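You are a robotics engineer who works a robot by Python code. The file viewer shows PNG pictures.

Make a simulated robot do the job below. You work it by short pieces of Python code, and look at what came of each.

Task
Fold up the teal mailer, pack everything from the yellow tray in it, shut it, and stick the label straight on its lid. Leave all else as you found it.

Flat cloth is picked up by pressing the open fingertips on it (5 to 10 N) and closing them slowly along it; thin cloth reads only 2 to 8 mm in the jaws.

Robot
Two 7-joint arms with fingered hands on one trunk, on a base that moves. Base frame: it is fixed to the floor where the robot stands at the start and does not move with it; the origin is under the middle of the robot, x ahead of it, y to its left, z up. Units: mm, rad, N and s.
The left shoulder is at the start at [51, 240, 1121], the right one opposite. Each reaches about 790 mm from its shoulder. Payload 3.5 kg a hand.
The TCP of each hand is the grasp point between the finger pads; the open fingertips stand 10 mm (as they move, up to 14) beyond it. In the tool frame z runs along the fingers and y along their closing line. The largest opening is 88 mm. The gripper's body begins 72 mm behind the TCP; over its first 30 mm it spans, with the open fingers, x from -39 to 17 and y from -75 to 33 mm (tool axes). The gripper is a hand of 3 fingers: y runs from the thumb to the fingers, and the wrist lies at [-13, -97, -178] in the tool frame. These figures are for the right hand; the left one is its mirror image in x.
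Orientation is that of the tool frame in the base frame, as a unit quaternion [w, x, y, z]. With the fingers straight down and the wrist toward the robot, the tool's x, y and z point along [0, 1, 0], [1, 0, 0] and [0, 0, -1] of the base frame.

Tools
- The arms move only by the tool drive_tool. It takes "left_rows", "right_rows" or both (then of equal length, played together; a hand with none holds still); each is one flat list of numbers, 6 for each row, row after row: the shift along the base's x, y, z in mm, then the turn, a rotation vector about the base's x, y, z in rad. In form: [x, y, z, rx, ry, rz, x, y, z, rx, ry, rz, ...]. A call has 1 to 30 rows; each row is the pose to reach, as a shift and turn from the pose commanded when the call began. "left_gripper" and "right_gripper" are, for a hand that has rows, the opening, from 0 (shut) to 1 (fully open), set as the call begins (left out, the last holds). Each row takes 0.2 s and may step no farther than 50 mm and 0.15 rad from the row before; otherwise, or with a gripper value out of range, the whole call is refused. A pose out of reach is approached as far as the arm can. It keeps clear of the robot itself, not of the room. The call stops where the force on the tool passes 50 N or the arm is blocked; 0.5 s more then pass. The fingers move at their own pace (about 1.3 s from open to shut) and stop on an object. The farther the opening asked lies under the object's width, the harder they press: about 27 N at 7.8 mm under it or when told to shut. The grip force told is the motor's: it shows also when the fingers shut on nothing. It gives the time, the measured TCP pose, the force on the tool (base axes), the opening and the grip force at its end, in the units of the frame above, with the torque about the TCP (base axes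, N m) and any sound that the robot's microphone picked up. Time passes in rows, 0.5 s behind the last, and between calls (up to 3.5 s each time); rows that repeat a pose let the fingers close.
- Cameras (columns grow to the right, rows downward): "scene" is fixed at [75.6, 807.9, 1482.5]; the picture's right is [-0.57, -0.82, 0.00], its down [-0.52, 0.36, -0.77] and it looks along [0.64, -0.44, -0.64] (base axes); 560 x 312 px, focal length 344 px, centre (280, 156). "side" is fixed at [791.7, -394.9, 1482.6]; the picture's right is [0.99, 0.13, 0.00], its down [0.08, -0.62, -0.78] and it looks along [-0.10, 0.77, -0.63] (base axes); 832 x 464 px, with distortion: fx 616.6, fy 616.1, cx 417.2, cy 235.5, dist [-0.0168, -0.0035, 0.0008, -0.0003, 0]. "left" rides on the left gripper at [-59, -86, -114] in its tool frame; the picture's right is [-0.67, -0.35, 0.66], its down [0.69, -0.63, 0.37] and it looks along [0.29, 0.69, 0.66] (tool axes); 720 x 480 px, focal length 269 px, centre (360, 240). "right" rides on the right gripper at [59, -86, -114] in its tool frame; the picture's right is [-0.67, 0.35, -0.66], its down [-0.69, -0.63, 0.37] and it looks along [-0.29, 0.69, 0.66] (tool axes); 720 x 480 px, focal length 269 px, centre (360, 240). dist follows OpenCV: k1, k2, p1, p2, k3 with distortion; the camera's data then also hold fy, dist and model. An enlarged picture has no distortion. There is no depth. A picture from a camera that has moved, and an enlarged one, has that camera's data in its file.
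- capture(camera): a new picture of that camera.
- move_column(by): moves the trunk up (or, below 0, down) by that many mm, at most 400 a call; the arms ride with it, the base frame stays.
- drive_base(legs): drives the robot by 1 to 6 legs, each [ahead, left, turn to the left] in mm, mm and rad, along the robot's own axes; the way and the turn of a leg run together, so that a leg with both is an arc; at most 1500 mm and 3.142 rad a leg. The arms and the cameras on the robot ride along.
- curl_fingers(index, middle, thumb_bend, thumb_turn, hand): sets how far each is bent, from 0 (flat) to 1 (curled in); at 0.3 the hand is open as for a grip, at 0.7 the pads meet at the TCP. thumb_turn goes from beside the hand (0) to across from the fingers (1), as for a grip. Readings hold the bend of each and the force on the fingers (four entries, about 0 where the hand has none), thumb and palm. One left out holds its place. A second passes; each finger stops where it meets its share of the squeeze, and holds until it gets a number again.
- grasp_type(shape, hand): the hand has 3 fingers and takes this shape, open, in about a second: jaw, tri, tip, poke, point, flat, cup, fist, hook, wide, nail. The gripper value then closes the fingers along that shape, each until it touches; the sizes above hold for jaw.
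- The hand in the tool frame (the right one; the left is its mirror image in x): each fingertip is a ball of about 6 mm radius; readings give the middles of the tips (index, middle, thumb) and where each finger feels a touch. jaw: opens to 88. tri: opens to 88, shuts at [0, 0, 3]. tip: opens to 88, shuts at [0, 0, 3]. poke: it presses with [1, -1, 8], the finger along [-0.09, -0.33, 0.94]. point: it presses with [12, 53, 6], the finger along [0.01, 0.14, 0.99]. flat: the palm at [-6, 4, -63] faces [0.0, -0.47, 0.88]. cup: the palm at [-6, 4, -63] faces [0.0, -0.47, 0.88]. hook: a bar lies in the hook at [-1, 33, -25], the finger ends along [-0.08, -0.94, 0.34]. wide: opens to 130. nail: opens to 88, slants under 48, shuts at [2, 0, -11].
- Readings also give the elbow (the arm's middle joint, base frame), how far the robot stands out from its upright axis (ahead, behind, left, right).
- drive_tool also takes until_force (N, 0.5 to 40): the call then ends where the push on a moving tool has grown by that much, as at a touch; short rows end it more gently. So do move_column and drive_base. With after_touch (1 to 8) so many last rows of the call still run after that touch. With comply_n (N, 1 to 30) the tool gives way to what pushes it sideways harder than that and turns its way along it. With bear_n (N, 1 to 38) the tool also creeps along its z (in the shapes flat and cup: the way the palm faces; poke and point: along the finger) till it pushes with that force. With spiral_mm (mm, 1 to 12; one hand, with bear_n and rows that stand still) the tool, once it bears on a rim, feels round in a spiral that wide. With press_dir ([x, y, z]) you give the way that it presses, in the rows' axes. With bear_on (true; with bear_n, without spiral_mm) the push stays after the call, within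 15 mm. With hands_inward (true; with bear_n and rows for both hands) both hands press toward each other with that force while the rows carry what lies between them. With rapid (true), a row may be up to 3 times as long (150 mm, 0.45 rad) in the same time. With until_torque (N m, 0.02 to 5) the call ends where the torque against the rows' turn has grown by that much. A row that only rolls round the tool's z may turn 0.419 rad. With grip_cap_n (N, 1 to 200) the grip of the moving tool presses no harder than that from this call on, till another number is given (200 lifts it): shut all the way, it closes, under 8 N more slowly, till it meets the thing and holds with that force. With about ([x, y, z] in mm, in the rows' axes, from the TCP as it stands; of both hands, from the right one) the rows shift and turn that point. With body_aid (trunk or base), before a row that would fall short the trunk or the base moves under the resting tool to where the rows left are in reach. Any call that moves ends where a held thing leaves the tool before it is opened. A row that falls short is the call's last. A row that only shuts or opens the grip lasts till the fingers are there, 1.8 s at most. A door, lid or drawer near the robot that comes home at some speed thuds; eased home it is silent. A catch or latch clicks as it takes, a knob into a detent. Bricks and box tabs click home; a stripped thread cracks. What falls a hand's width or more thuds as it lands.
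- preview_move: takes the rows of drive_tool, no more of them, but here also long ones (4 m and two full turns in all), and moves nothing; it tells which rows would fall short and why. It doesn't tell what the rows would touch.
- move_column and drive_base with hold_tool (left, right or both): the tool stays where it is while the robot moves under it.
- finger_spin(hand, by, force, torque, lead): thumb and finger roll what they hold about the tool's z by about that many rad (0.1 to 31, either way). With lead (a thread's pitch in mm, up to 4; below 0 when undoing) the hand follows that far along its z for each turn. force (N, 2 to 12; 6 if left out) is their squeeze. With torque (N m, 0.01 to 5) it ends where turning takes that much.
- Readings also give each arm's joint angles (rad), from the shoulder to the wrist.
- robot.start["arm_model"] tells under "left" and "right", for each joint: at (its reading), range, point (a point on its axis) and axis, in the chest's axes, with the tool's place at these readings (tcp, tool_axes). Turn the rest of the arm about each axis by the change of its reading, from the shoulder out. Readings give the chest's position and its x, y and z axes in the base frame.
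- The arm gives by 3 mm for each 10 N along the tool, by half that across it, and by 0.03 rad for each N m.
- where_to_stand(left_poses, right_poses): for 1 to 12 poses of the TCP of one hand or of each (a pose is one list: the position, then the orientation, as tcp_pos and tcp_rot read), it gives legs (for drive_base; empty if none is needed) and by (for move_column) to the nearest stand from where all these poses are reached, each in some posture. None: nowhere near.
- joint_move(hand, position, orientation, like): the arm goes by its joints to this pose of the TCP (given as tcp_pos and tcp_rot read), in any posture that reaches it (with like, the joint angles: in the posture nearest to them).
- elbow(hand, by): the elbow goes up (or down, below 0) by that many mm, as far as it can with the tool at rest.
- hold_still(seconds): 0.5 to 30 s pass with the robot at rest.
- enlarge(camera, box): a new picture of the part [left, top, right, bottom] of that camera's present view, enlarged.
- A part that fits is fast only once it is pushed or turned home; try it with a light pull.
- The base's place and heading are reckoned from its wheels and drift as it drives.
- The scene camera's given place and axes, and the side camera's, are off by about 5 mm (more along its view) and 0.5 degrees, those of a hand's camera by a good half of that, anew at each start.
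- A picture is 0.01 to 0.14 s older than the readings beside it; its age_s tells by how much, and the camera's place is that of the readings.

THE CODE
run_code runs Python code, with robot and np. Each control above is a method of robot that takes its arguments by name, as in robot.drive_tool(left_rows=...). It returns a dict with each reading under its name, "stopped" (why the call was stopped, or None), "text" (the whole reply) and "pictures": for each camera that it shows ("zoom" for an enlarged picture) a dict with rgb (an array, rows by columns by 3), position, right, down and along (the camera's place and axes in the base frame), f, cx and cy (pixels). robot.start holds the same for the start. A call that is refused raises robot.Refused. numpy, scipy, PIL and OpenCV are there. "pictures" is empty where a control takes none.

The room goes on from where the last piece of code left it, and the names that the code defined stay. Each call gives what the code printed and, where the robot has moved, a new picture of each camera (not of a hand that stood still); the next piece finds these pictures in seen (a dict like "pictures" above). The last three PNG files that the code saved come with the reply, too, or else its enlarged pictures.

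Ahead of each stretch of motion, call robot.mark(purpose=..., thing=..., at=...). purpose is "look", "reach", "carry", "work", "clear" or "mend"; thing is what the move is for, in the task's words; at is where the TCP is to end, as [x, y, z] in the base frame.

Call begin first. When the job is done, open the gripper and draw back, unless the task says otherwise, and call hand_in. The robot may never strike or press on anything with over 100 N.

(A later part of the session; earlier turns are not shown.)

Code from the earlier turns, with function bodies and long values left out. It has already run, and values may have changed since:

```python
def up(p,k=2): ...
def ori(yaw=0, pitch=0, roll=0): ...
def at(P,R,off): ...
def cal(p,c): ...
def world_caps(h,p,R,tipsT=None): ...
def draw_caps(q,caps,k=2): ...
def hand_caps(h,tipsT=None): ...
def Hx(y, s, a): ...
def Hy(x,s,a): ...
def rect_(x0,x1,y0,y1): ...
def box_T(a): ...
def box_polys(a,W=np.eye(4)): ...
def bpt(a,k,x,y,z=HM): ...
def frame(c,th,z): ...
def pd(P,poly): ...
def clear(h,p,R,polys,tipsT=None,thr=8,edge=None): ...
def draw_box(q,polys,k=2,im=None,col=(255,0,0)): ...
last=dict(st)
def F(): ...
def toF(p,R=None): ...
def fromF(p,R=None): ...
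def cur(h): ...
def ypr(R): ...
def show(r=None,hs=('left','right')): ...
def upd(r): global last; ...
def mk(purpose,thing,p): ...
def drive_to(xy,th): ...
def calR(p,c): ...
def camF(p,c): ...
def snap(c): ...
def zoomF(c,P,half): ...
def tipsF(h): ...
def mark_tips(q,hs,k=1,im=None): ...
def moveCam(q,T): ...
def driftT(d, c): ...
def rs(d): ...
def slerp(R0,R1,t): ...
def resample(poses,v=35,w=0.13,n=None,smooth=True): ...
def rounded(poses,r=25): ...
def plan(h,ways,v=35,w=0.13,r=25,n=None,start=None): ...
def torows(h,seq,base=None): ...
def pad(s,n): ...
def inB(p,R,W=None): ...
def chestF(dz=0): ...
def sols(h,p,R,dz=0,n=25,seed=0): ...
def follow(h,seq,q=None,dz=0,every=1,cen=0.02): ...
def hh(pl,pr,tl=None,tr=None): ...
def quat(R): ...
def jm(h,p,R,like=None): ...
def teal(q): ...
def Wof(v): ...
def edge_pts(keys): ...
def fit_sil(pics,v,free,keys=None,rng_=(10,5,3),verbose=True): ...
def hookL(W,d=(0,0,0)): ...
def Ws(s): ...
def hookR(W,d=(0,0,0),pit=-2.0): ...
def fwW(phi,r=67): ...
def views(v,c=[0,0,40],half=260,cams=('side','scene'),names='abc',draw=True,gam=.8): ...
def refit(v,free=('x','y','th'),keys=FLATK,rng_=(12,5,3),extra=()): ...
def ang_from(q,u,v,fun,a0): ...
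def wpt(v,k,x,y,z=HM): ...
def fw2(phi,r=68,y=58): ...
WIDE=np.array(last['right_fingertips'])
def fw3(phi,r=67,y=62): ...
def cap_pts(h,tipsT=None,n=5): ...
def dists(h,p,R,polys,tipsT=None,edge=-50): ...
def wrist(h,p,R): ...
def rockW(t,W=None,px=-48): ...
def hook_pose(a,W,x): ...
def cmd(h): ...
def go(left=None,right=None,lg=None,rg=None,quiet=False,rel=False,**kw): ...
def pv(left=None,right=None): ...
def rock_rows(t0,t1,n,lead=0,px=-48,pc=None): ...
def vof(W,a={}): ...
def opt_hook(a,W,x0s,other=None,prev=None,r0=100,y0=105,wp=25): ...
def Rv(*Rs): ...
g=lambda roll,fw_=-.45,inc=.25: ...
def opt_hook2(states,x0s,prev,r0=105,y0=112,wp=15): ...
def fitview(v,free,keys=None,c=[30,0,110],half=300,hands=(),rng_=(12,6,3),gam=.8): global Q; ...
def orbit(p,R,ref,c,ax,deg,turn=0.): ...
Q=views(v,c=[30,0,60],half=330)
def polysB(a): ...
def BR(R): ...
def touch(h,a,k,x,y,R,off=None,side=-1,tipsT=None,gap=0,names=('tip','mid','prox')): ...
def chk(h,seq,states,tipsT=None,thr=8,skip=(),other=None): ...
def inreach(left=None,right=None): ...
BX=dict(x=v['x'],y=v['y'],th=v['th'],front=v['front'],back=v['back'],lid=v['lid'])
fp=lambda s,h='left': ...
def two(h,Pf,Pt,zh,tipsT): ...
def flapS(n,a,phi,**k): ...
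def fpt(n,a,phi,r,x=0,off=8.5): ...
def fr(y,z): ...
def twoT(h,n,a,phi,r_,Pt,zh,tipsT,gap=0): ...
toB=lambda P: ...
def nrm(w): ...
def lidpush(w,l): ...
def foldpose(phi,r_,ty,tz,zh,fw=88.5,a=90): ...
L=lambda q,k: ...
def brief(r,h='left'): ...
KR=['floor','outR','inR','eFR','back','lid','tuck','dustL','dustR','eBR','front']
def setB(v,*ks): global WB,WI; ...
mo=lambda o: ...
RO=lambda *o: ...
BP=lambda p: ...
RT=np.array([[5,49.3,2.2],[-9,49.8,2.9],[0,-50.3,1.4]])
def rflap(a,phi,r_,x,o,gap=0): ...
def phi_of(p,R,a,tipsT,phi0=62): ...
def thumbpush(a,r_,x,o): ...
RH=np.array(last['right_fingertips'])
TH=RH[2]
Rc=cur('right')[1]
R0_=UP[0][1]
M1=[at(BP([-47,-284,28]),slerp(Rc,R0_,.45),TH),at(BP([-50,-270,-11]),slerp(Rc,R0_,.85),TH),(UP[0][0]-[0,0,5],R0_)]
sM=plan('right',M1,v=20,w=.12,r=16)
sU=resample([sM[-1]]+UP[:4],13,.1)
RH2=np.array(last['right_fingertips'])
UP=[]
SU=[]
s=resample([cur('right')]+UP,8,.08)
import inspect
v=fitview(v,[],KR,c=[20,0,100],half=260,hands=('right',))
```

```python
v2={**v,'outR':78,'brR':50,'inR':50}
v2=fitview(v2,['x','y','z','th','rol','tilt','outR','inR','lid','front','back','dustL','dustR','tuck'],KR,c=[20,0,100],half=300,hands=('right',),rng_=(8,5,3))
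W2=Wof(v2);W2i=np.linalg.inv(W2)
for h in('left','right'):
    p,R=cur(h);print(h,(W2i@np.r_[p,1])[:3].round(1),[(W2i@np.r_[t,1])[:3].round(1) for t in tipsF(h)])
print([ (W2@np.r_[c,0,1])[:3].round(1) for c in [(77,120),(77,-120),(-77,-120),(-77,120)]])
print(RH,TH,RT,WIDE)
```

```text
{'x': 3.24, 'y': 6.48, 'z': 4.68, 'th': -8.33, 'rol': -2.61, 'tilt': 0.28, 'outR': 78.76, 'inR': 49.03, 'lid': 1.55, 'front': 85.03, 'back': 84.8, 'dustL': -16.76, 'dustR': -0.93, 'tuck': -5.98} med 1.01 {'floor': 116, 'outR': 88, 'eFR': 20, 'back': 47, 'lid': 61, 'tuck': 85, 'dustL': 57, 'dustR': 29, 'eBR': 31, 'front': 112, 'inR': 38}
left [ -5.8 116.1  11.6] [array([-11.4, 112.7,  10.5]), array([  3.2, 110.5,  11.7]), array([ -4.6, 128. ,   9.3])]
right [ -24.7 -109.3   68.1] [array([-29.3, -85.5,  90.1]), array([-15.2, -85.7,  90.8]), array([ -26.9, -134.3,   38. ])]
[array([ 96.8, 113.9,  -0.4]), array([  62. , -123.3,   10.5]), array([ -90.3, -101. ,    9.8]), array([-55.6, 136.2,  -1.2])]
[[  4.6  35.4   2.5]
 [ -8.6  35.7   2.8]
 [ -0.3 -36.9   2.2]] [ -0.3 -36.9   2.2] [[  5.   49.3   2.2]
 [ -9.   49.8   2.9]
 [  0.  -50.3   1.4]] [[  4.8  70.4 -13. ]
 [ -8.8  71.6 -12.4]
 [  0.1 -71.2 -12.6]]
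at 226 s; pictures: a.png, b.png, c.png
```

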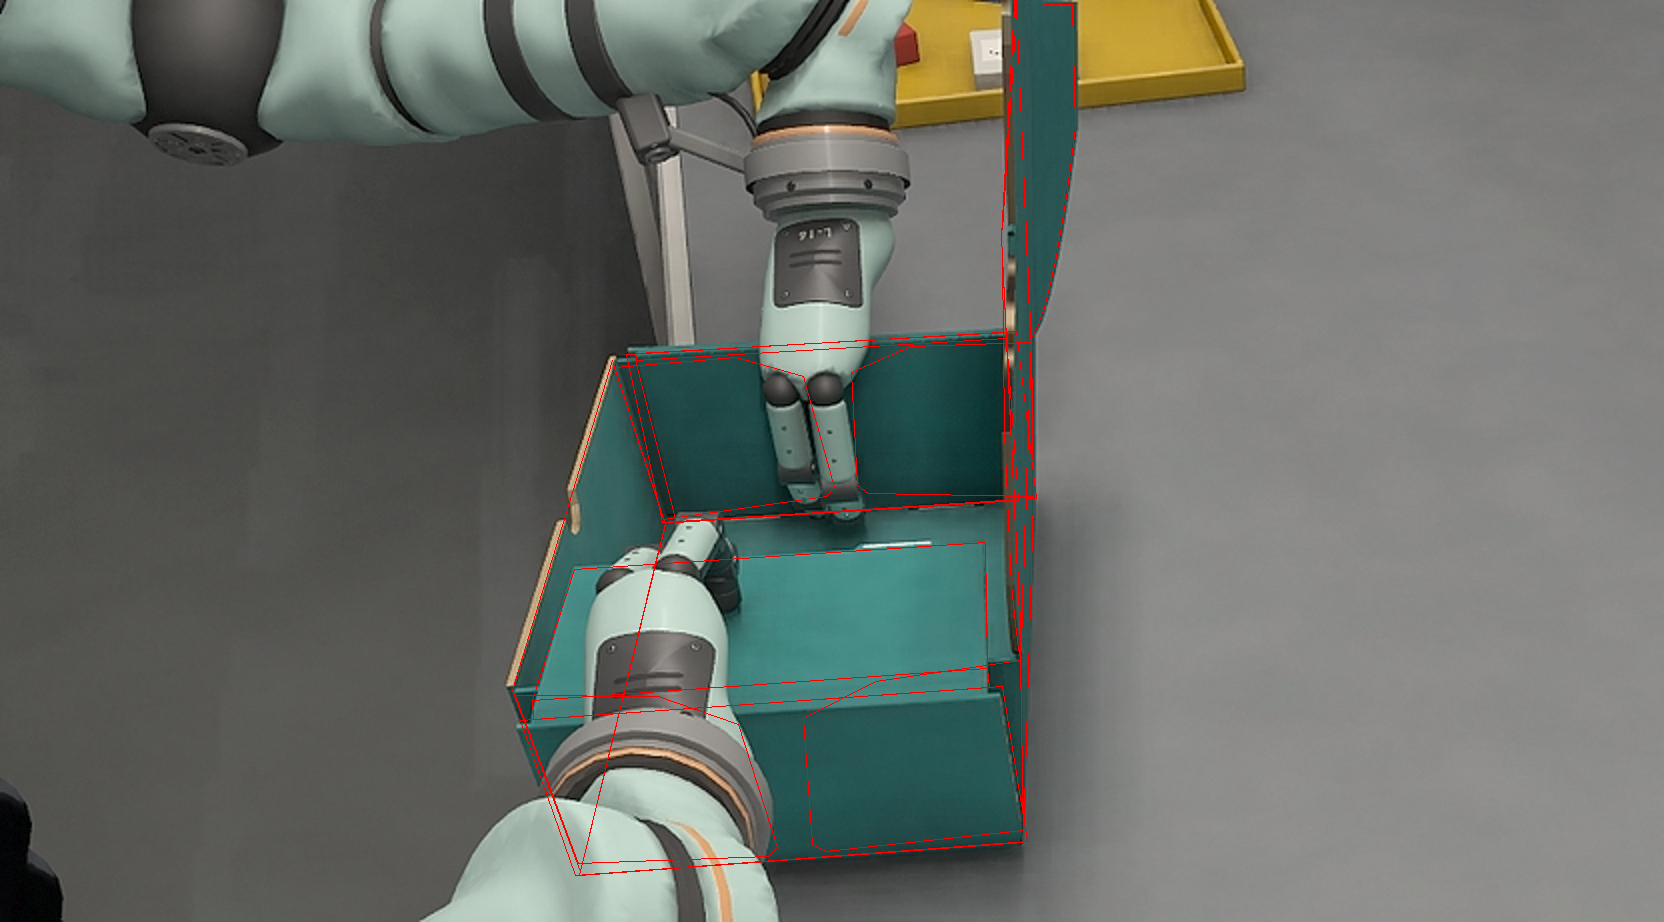

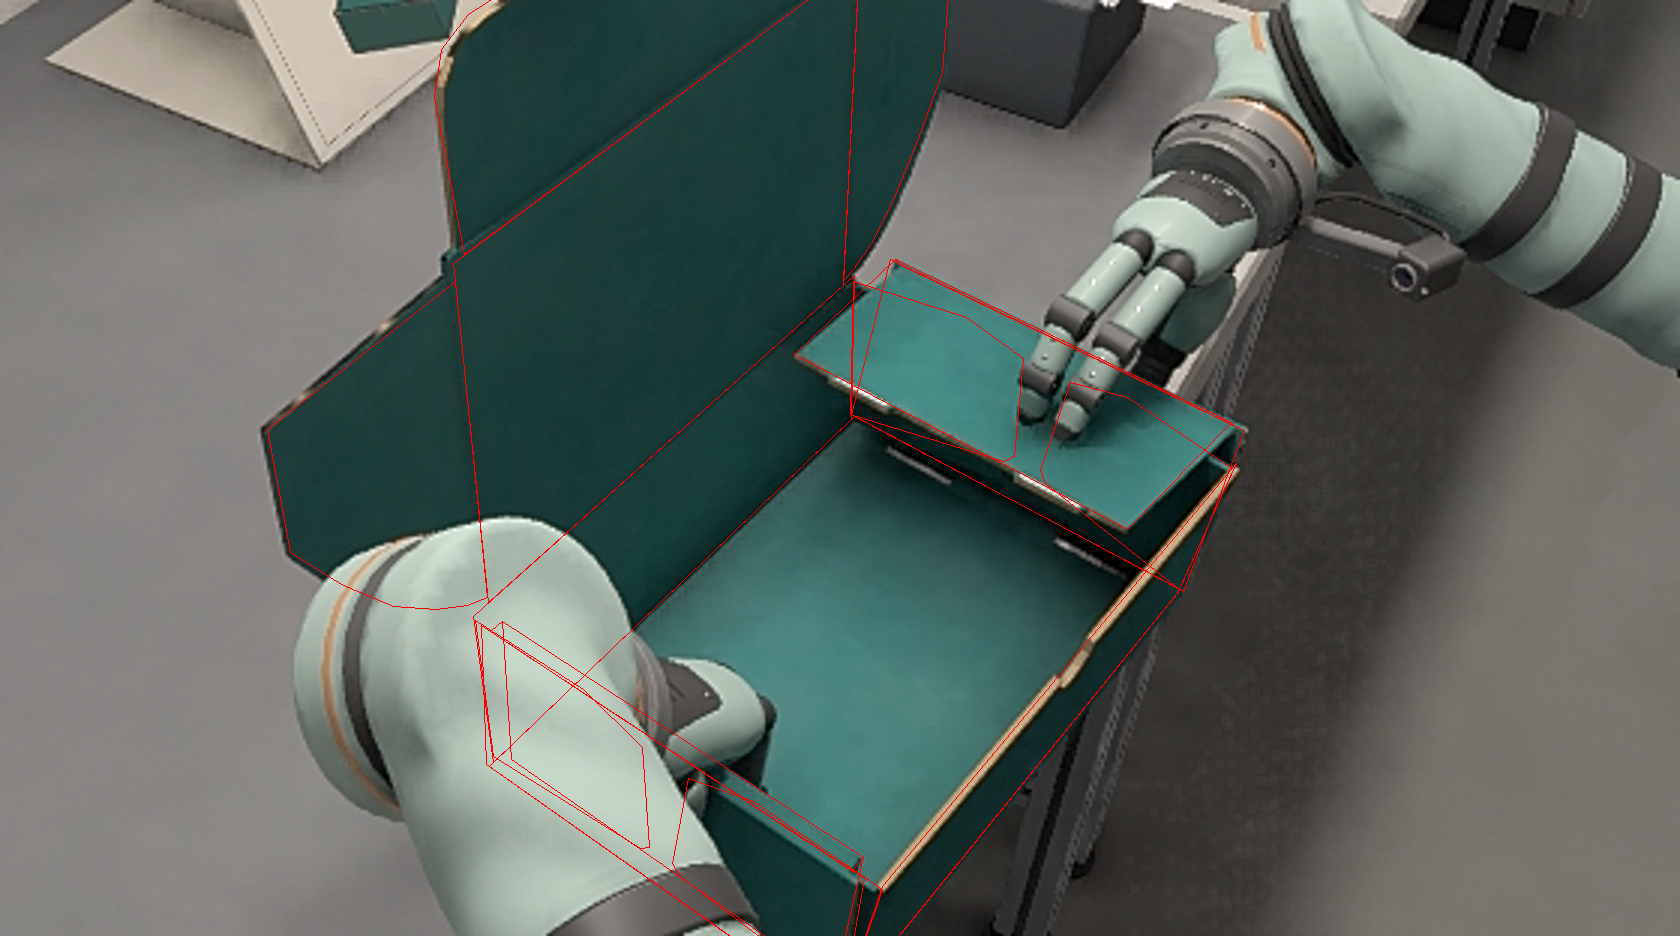

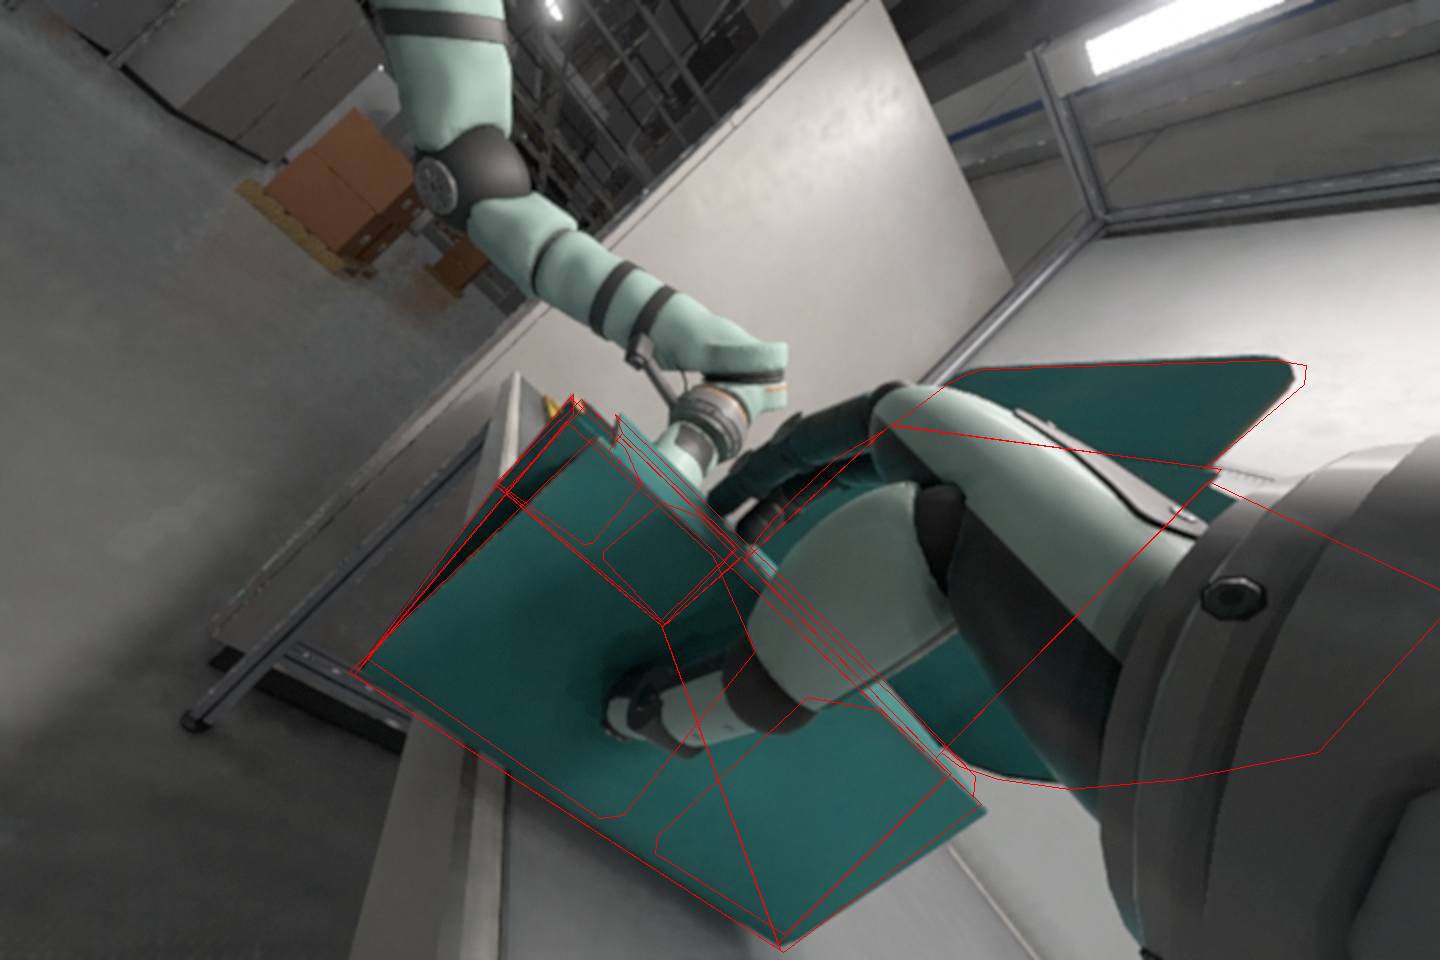

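```python
setB({**v2,'x':3.2,'y':6.3},'front','back','lid','dustL');BX.update(eBR=84,eFR=84)
print(toB(cur('right')[0]),[toB(t) for t in tipsF('right')])
R36=np.array([[4.6,29.2,2.9],[-8.6,29.5,3.1],[-.3,-30.4,2.6]])
def byth(P,pitch,T,yaw=90):
    R=ori(yaw,pitch,0);return inB(np.array(P,float)-R@T[2],R)
ws=[byth((-25,-130.5,38),36,R36),byth((-23,-129,32),27,R36),byth((-21,-129,28),18,R36)]
seq=plan('right',ws,v=9,w=.07)
st=[]
for p,R in seq:
    f=toB(p+R@R36[:2].mean(0));d=f[1:]-np.array([-115,81]);r_=np.hypot(*d);phi=90+np.degrees(np.arctan2(-d[1],d[0])+np.arcsin(7.4/r_))
    st.append(flapS('R',88,phi));print(f,round(r_),round(phi),toB(p+R@R36[2]))
chk('right',seq,st,R36,thr=10)
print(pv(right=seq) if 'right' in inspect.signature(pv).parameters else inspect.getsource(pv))
```

```text
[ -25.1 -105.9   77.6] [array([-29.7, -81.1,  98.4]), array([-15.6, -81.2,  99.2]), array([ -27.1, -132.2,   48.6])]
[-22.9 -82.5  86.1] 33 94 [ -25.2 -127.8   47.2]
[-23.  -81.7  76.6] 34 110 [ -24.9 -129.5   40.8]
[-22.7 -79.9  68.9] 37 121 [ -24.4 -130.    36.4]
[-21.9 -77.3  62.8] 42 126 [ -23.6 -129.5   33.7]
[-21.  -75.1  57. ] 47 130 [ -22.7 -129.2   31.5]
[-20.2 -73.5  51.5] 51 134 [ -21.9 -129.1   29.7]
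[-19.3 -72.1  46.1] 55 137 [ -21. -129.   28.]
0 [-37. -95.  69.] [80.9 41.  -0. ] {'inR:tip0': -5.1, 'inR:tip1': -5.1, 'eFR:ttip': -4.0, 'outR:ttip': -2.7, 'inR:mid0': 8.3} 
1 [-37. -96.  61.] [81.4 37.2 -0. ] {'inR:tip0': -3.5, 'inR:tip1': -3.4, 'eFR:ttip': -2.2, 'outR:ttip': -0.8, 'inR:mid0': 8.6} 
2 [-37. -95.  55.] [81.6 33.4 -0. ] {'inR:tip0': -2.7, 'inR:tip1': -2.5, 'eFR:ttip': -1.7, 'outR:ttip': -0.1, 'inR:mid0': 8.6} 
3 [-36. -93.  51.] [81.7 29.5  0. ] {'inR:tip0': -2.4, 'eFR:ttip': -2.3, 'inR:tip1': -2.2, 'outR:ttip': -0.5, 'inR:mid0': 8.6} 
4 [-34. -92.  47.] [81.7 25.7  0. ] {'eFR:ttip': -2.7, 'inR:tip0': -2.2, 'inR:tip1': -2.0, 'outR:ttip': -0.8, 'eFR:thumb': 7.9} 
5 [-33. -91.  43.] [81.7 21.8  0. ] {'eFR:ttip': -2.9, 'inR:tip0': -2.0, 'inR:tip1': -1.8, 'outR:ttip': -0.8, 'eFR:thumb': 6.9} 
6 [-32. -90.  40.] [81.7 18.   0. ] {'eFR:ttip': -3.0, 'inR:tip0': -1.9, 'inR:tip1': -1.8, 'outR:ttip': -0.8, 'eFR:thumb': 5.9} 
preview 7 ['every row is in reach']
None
at 226 s; pictures: scene, side
```

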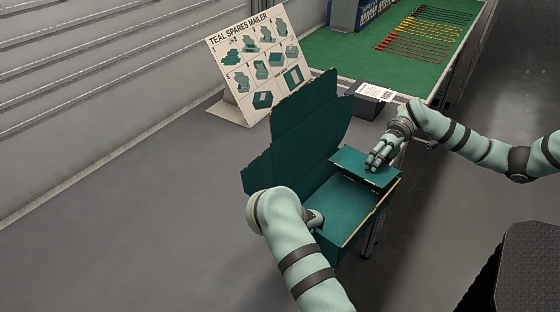

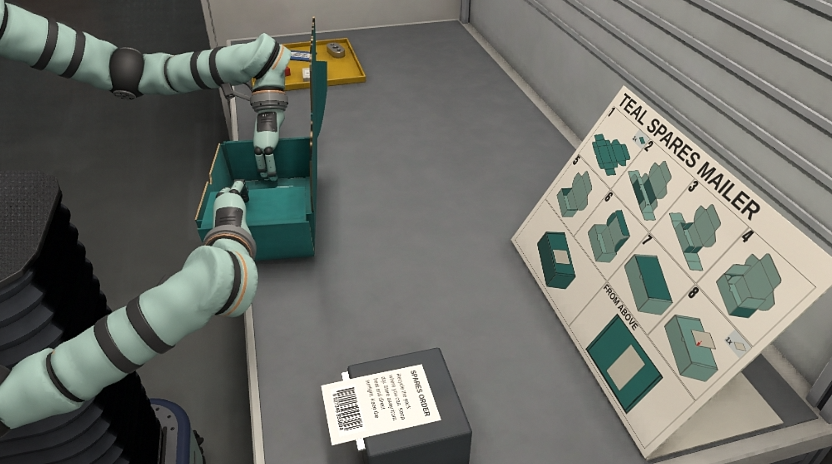

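```python
ws=[byth((-25,-131,39),36,R36),byth((-23,-129.8,34),27,R36),byth((-20,-129.3,31),17,R36)]
seq=plan('right',ws,v=9,w=.07)
mk('work','right side wall of the teal mailer',seq[-1][0])
r=go(right=seq,rg=0.36);brief(r,'right')
print([toB(t) for t in tipsF('right')])
v={**BX,**flapS('R',86,135),'dustR':0,'tuck':-3}
v=fitview(v,['x','y','z','th','rol','outR'],KR,c=[20,0,100],half=300,hands=('right',),rng_=(8,5,3))
```

```text
rows 7 ['left_touch: [[-5.6, 2.2, 3.9], [9.5, 0.8, 1.2], [1.0, -8.8, 2.1]]', 'right_touch: [[5.0, 20.5, 5.4], -, [1.3, -20.2, 2.8]]']
t 227.4 stopped: None {}
  left tcp [ 14.2 122.4  10.8] ypr [-97.5  -0.   -0.2] F [ 2.4  0.2 20.8] w 9.6 gf 14.1 ff [29.2, 0.6, 0.0, 0.1, 14.7, 2.5] q [ 0.82  0.5  -0.42  1.35  1.92 -1.87 -0.52]
     tips [[(8.2), (119.9), (9.8)], [(22.3), (115.6), (11.1)], [(17.3), (133.9), (8.0)]]
  right tcp [-30.9 -91.1  43.1] ypr [82.1 17.  -0.1] F [-2.3 -1.   1.1] w 38.8 gf 3.0 ff [1.3, 0.3, 0.0, 0.0, 3.0, 0.0] q [ 0.58  0.52 -0.32  1.71  1.85 -1.57 -0.39]
     tips [[(-32.7), (-66.6), (47.9)], [(-18.4), (-67.6), (47.3)], [(-35.3), (-113.8), (33.6)]]
['right_ft_torque: [-0.02, -0.01, -0.03]', 'right_bend: [0.54, 0.53, 0.52, 1.0]', 'right_fingertips: [[5.2, 24.4, 2.4], [-9.1, 25.2, 3.3], [1.3, -24.8, 2.3]]', 'right_touch: [[5.0, 20.5, 5.4], -, [1.3, -20.2, 2.8]]']
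[array([-25. , -77.3,  47.9]), array([-10.7, -76.2,  47.3]), array([ -20.7, -124.4,   33.6])]
{'x': 2.05, 'y': 6.72, 'z': 2.18, 'th': -7.77, 'rol': 0.91, 'outR': 89.99} med 1.32 {'floor': 142, 'outR': 104, 'eFR': 42, 'back': 71, 'lid': 45, 'tuck': 14, 'dustL': 58, 'dustR': 30, 'eBR': 48, 'inR': 24, 'front': 80}
at 228 s; pictures: scene, right, side, a.png, b.png, c.png
```

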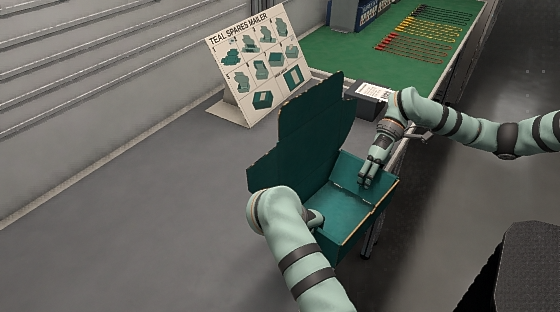

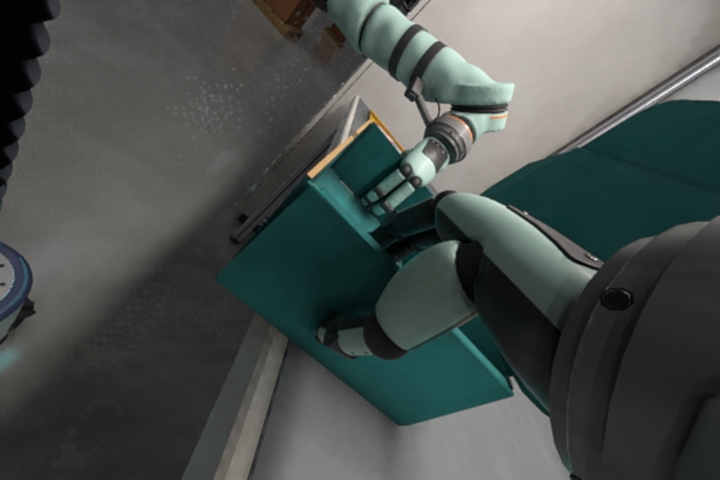

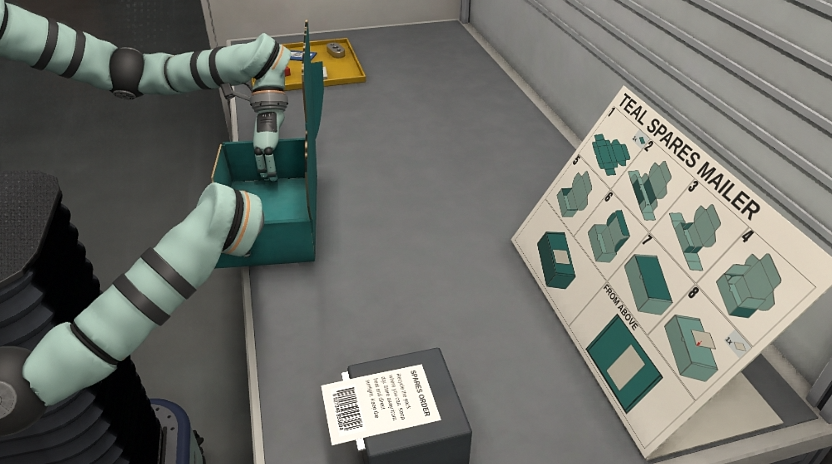

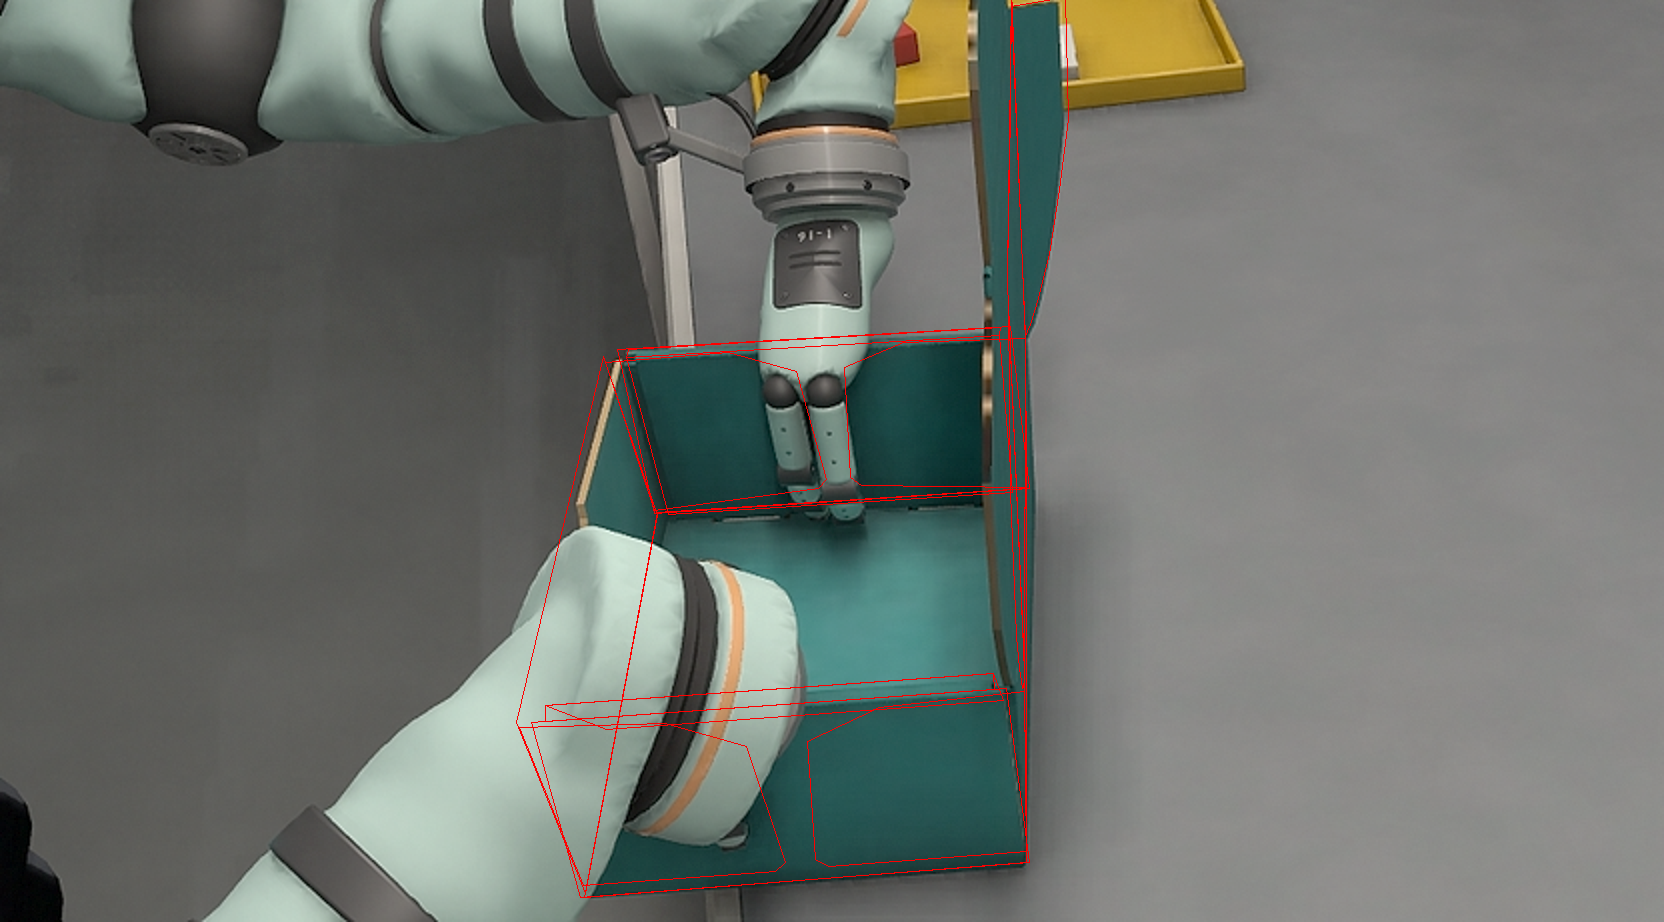

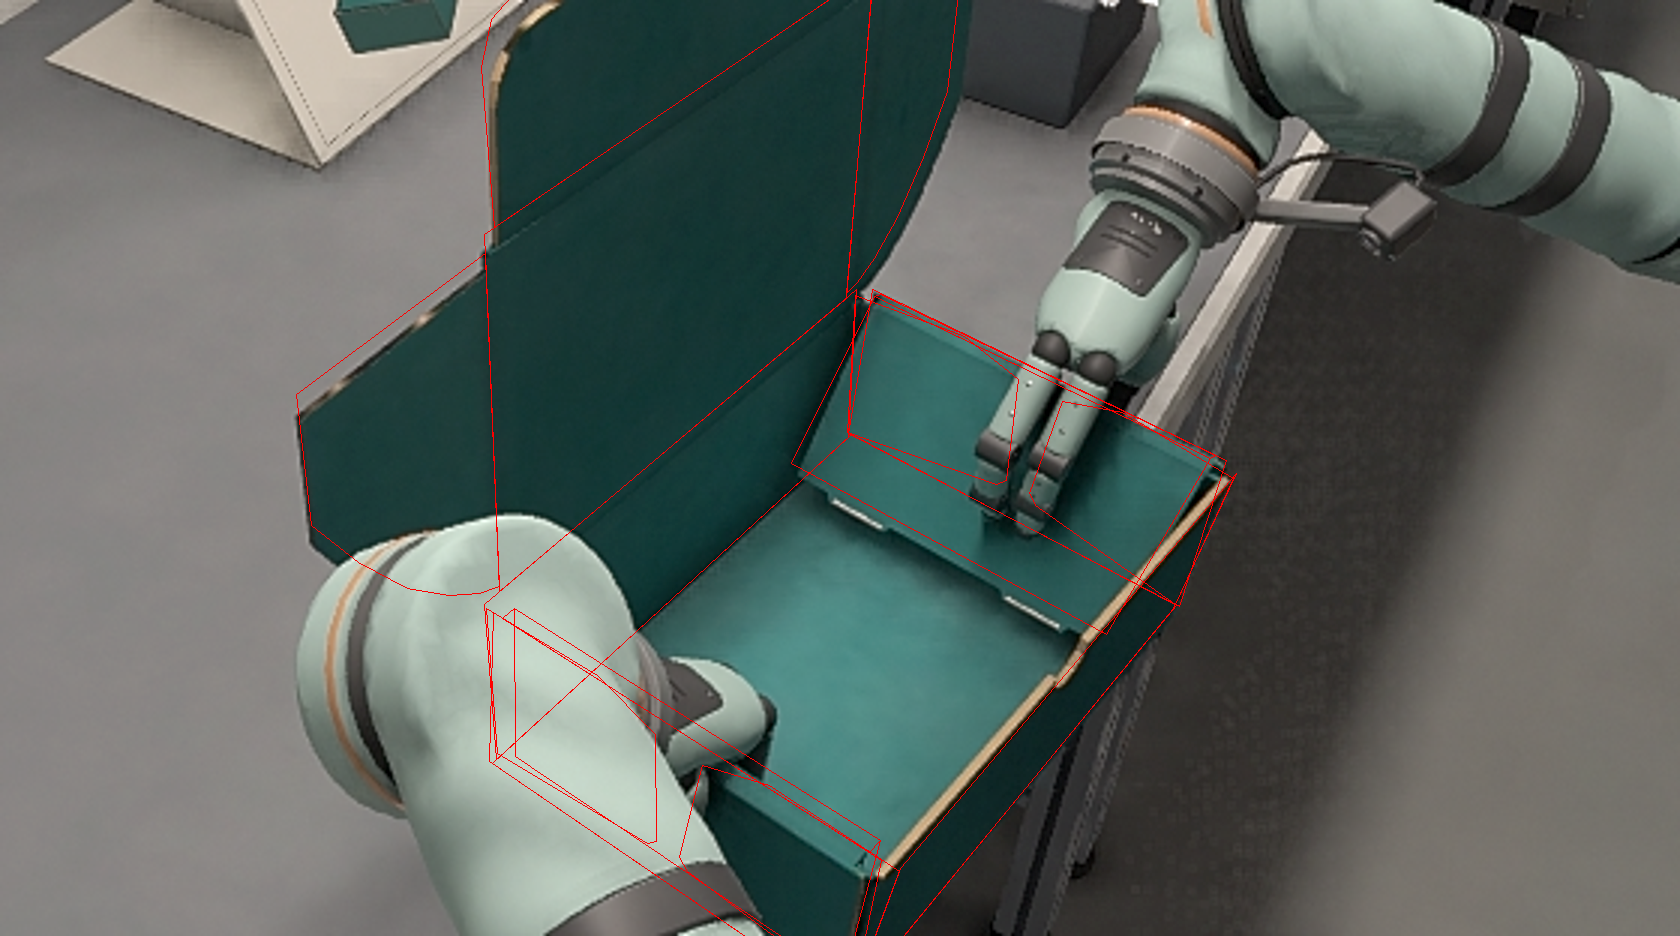

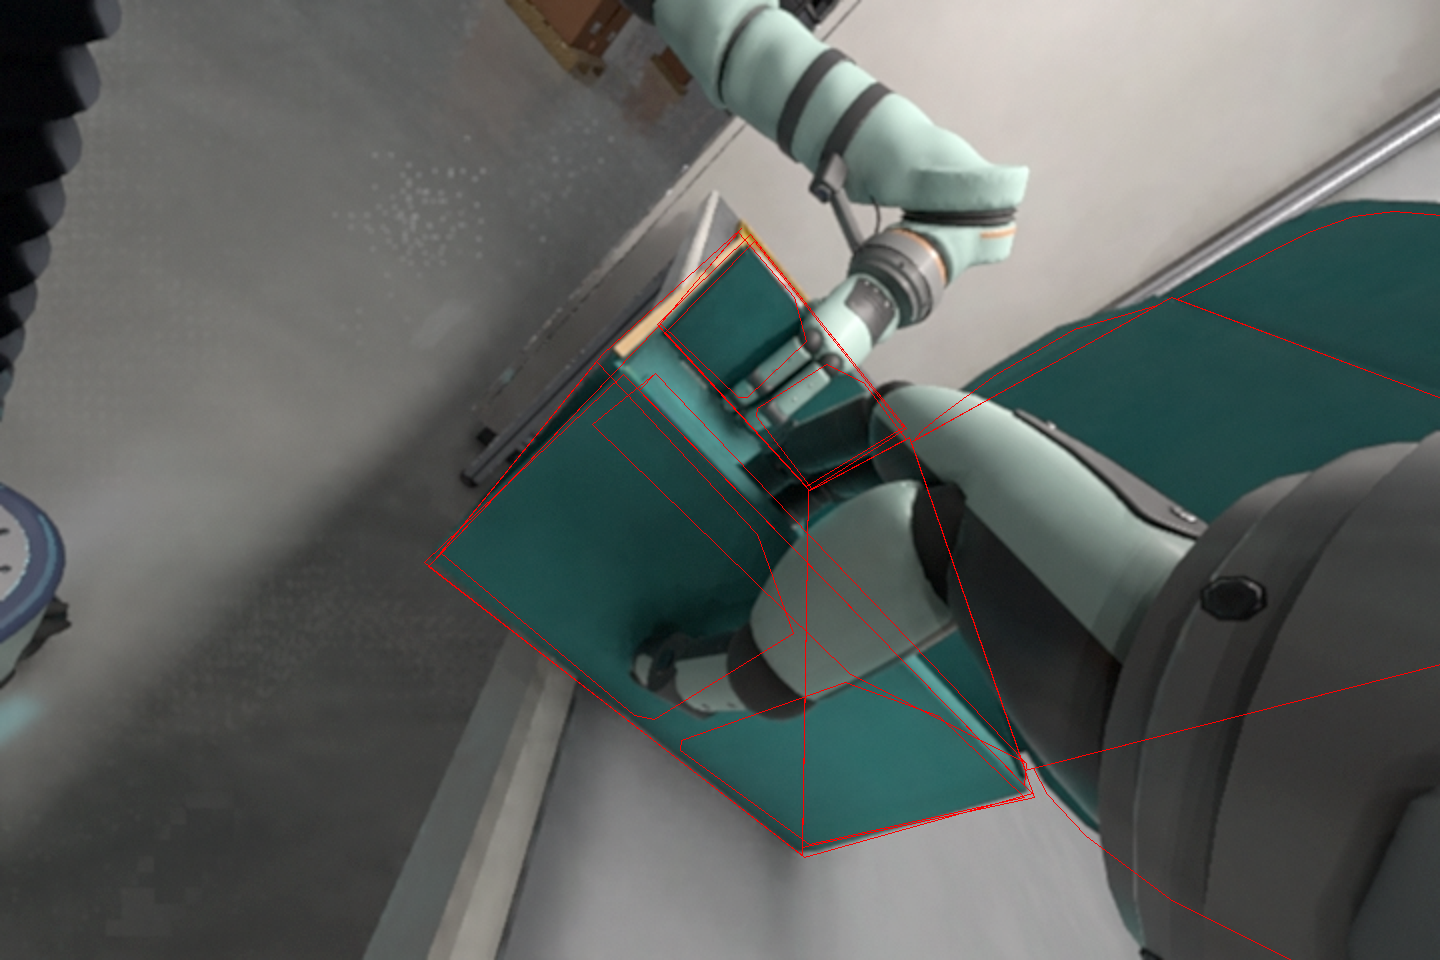

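```python
v={**BX,**flapS('R',90,138),'dustR':0,'tuck':-3,'front':87,'back':87,'th':-7.8,'x':2,'y':7}
v=fit_sil(Q,v,['x','y','th','outR','front','back','lid','dustL','dustR','tuck'],KR,(6,4,3))
print({k:(np.linalg.inv(Wof(v))@np.r_[t,1])[:3].round(1) for k,t in zip('imt',tipsF('right'))})
print({k:(np.linalg.inv(Wof(v))@np.r_[t,1])[:3].round(1) for k,t in zip('imt',tipsF('left'))})
q=zoomF('side',BP([0,110,10]),90);up(q,2).point(lambda a:int(255*(a/255)**.55)).save('a.png')
q=zoomF('scene',BP([0,-100,30]),120);draw_box(q,box_polys(v,Wof(v)),3,up(q,3).point(lambda a:int(255*(a/255)**.6))).save('b.png')
```

```text
{'x': 2.32, 'y': 6.81, 'th': -8.5, 'outR': 88.83, 'front': 88.18, 'back': 85.01, 'lid': 3.4, 'dustL': -14.12, 'dustR': 0.35, 'tuck': -1.25} med 0.94 {'floor': 147, 'outR': 107, 'inR': 26, 'eFR': 39, 'back': 71, 'lid': 72, 'tuck': 43, 'dustL': 66, 'dustR': 24, 'eBR': 55, 'front': 102}
{'i': array([-23.8, -77.8,  47.9]), 'm': array([ -9.5, -76.6,  47.3]), 't': array([ -19.4, -124.8,   33.6])}
{'i': array([-10.9, 112.7,   9.8]), 'm': array([  3.7, 110.6,  11.1]), 't': array([ -4. , 127.9,   8. ])}
at 228 s; pictures: a.png, b.png
```

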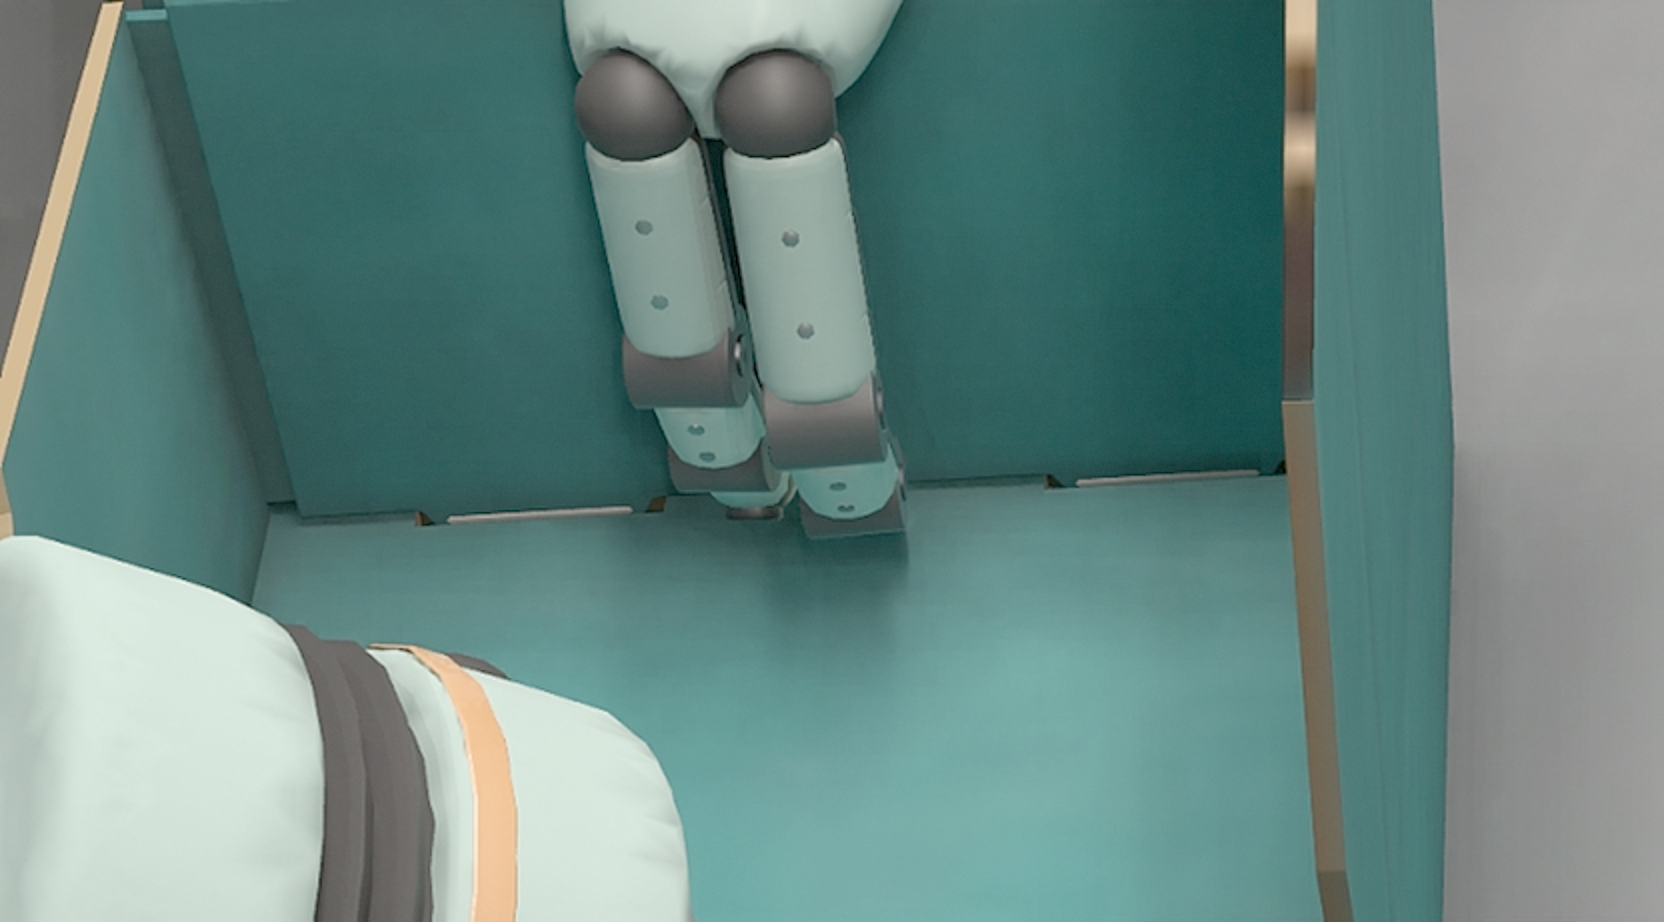

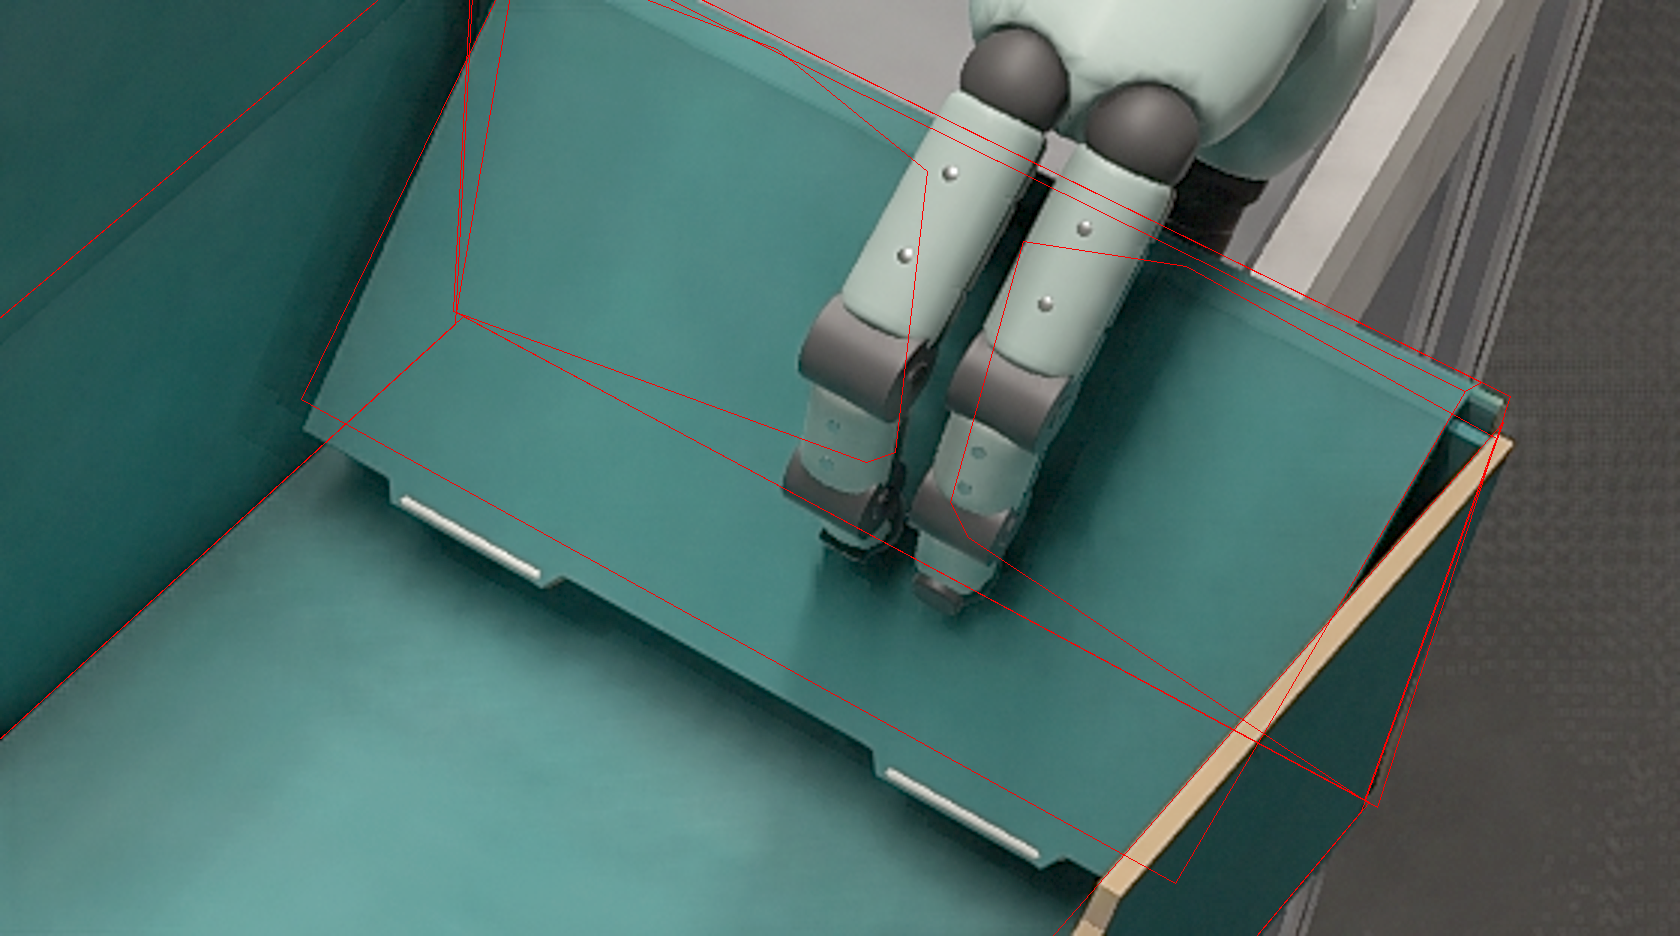

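```python
setB(v,'front','back','lid','dustL');BX.update(eBR=88,eFR=88)
print(toB(cur('right')[0]))
goal=inB([-17,-115.5,38],ori(90,0,0))
seq=plan('right',[goal],n=5)
mk('work','right side wall of the teal mailer',goal[0])
r=go(right=seq+[seq[-1]]*5,rg=0,grip_cap_n=14);brief(r,'right')
print([toB(t) for t in tipsF('right')])
q=zoomF('scene',BP([0,-100,30]),120);up(q,3).point(lambda a:int(255*(a/255)**.6)).save('b.png')
```

```text
[ -18.3 -101.8   43.1]
rows 10 ['left_mean force: [3.02, -3.52, 21.43]', 'left_touch: [[-5.8, 2.0, 3.6], [8.0, 1.5, 0.9], [0.7, -8.3, 1.9]]', 'right_mean force: [-2.93, 7.16, 1.81]', 'right_touch: [[5.7, 13.6, 4.5], [-9.7, 14.2, 4.4], [-0.2, -9.4, 0.5]]']
t 230.1 stopped: None {}
  left tcp [ 14.1 122.5  10.9] ypr [-97.5   0.1  -0.2] F [ 1.2 -4.6 21.9] w 9.6 gf 14.4 ff [31.1, 0.8, 0.0, 0.0, 13.4, 2.9] q [ 0.82  0.5  -0.43  1.35  1.92 -1.87 -0.52]
     tips [[(8.5), (119.8), (9.9)], [(22.5), (115.8), (10.6)], [(17.2), (134.0), (8.0)]]
  right tcp [ -30.9 -100.6   38.8] ypr [82.1  0.2 -0.3] F [1.  8.7 0.4] w 22.4 gf 13.8 ff [9.9, 5.9, 0.0, 0.0, 6.9, 0.1] q [ 0.72  0.58 -0.47  1.73  1.77 -1.71 -0.13]
     tips [[(-34.5), (-83.3), (35.6)], [(-20.3), (-84.2), (35.8)], [(-32.5), (-112.7), (38.0)]]
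['right_mean force: [-2.93, 7.16, 1.81]', 'right_ft_torque: [0.15, 0.06, -0.03]', 'right_bend: [0.6, 0.6, 0.6, 1.0]', 'right_fingertips: [[5.9, 16.7, 3.2], [-8.3, 17.7, 3.1], [-0.1, -12.2, 0.7]]', 'right_touch: [[5.7, 13.6, 4.5], [-9.7, 14.2, 4.4], [-0.2, -9.4, 0.5]]']
[array([-23.1, -94.5,  35.6]), array([ -8.9, -93.4,  35.8]), array([ -16.8, -123.4,   38. ])]
at 230 s; pictures: scene, right, side, b.png
```

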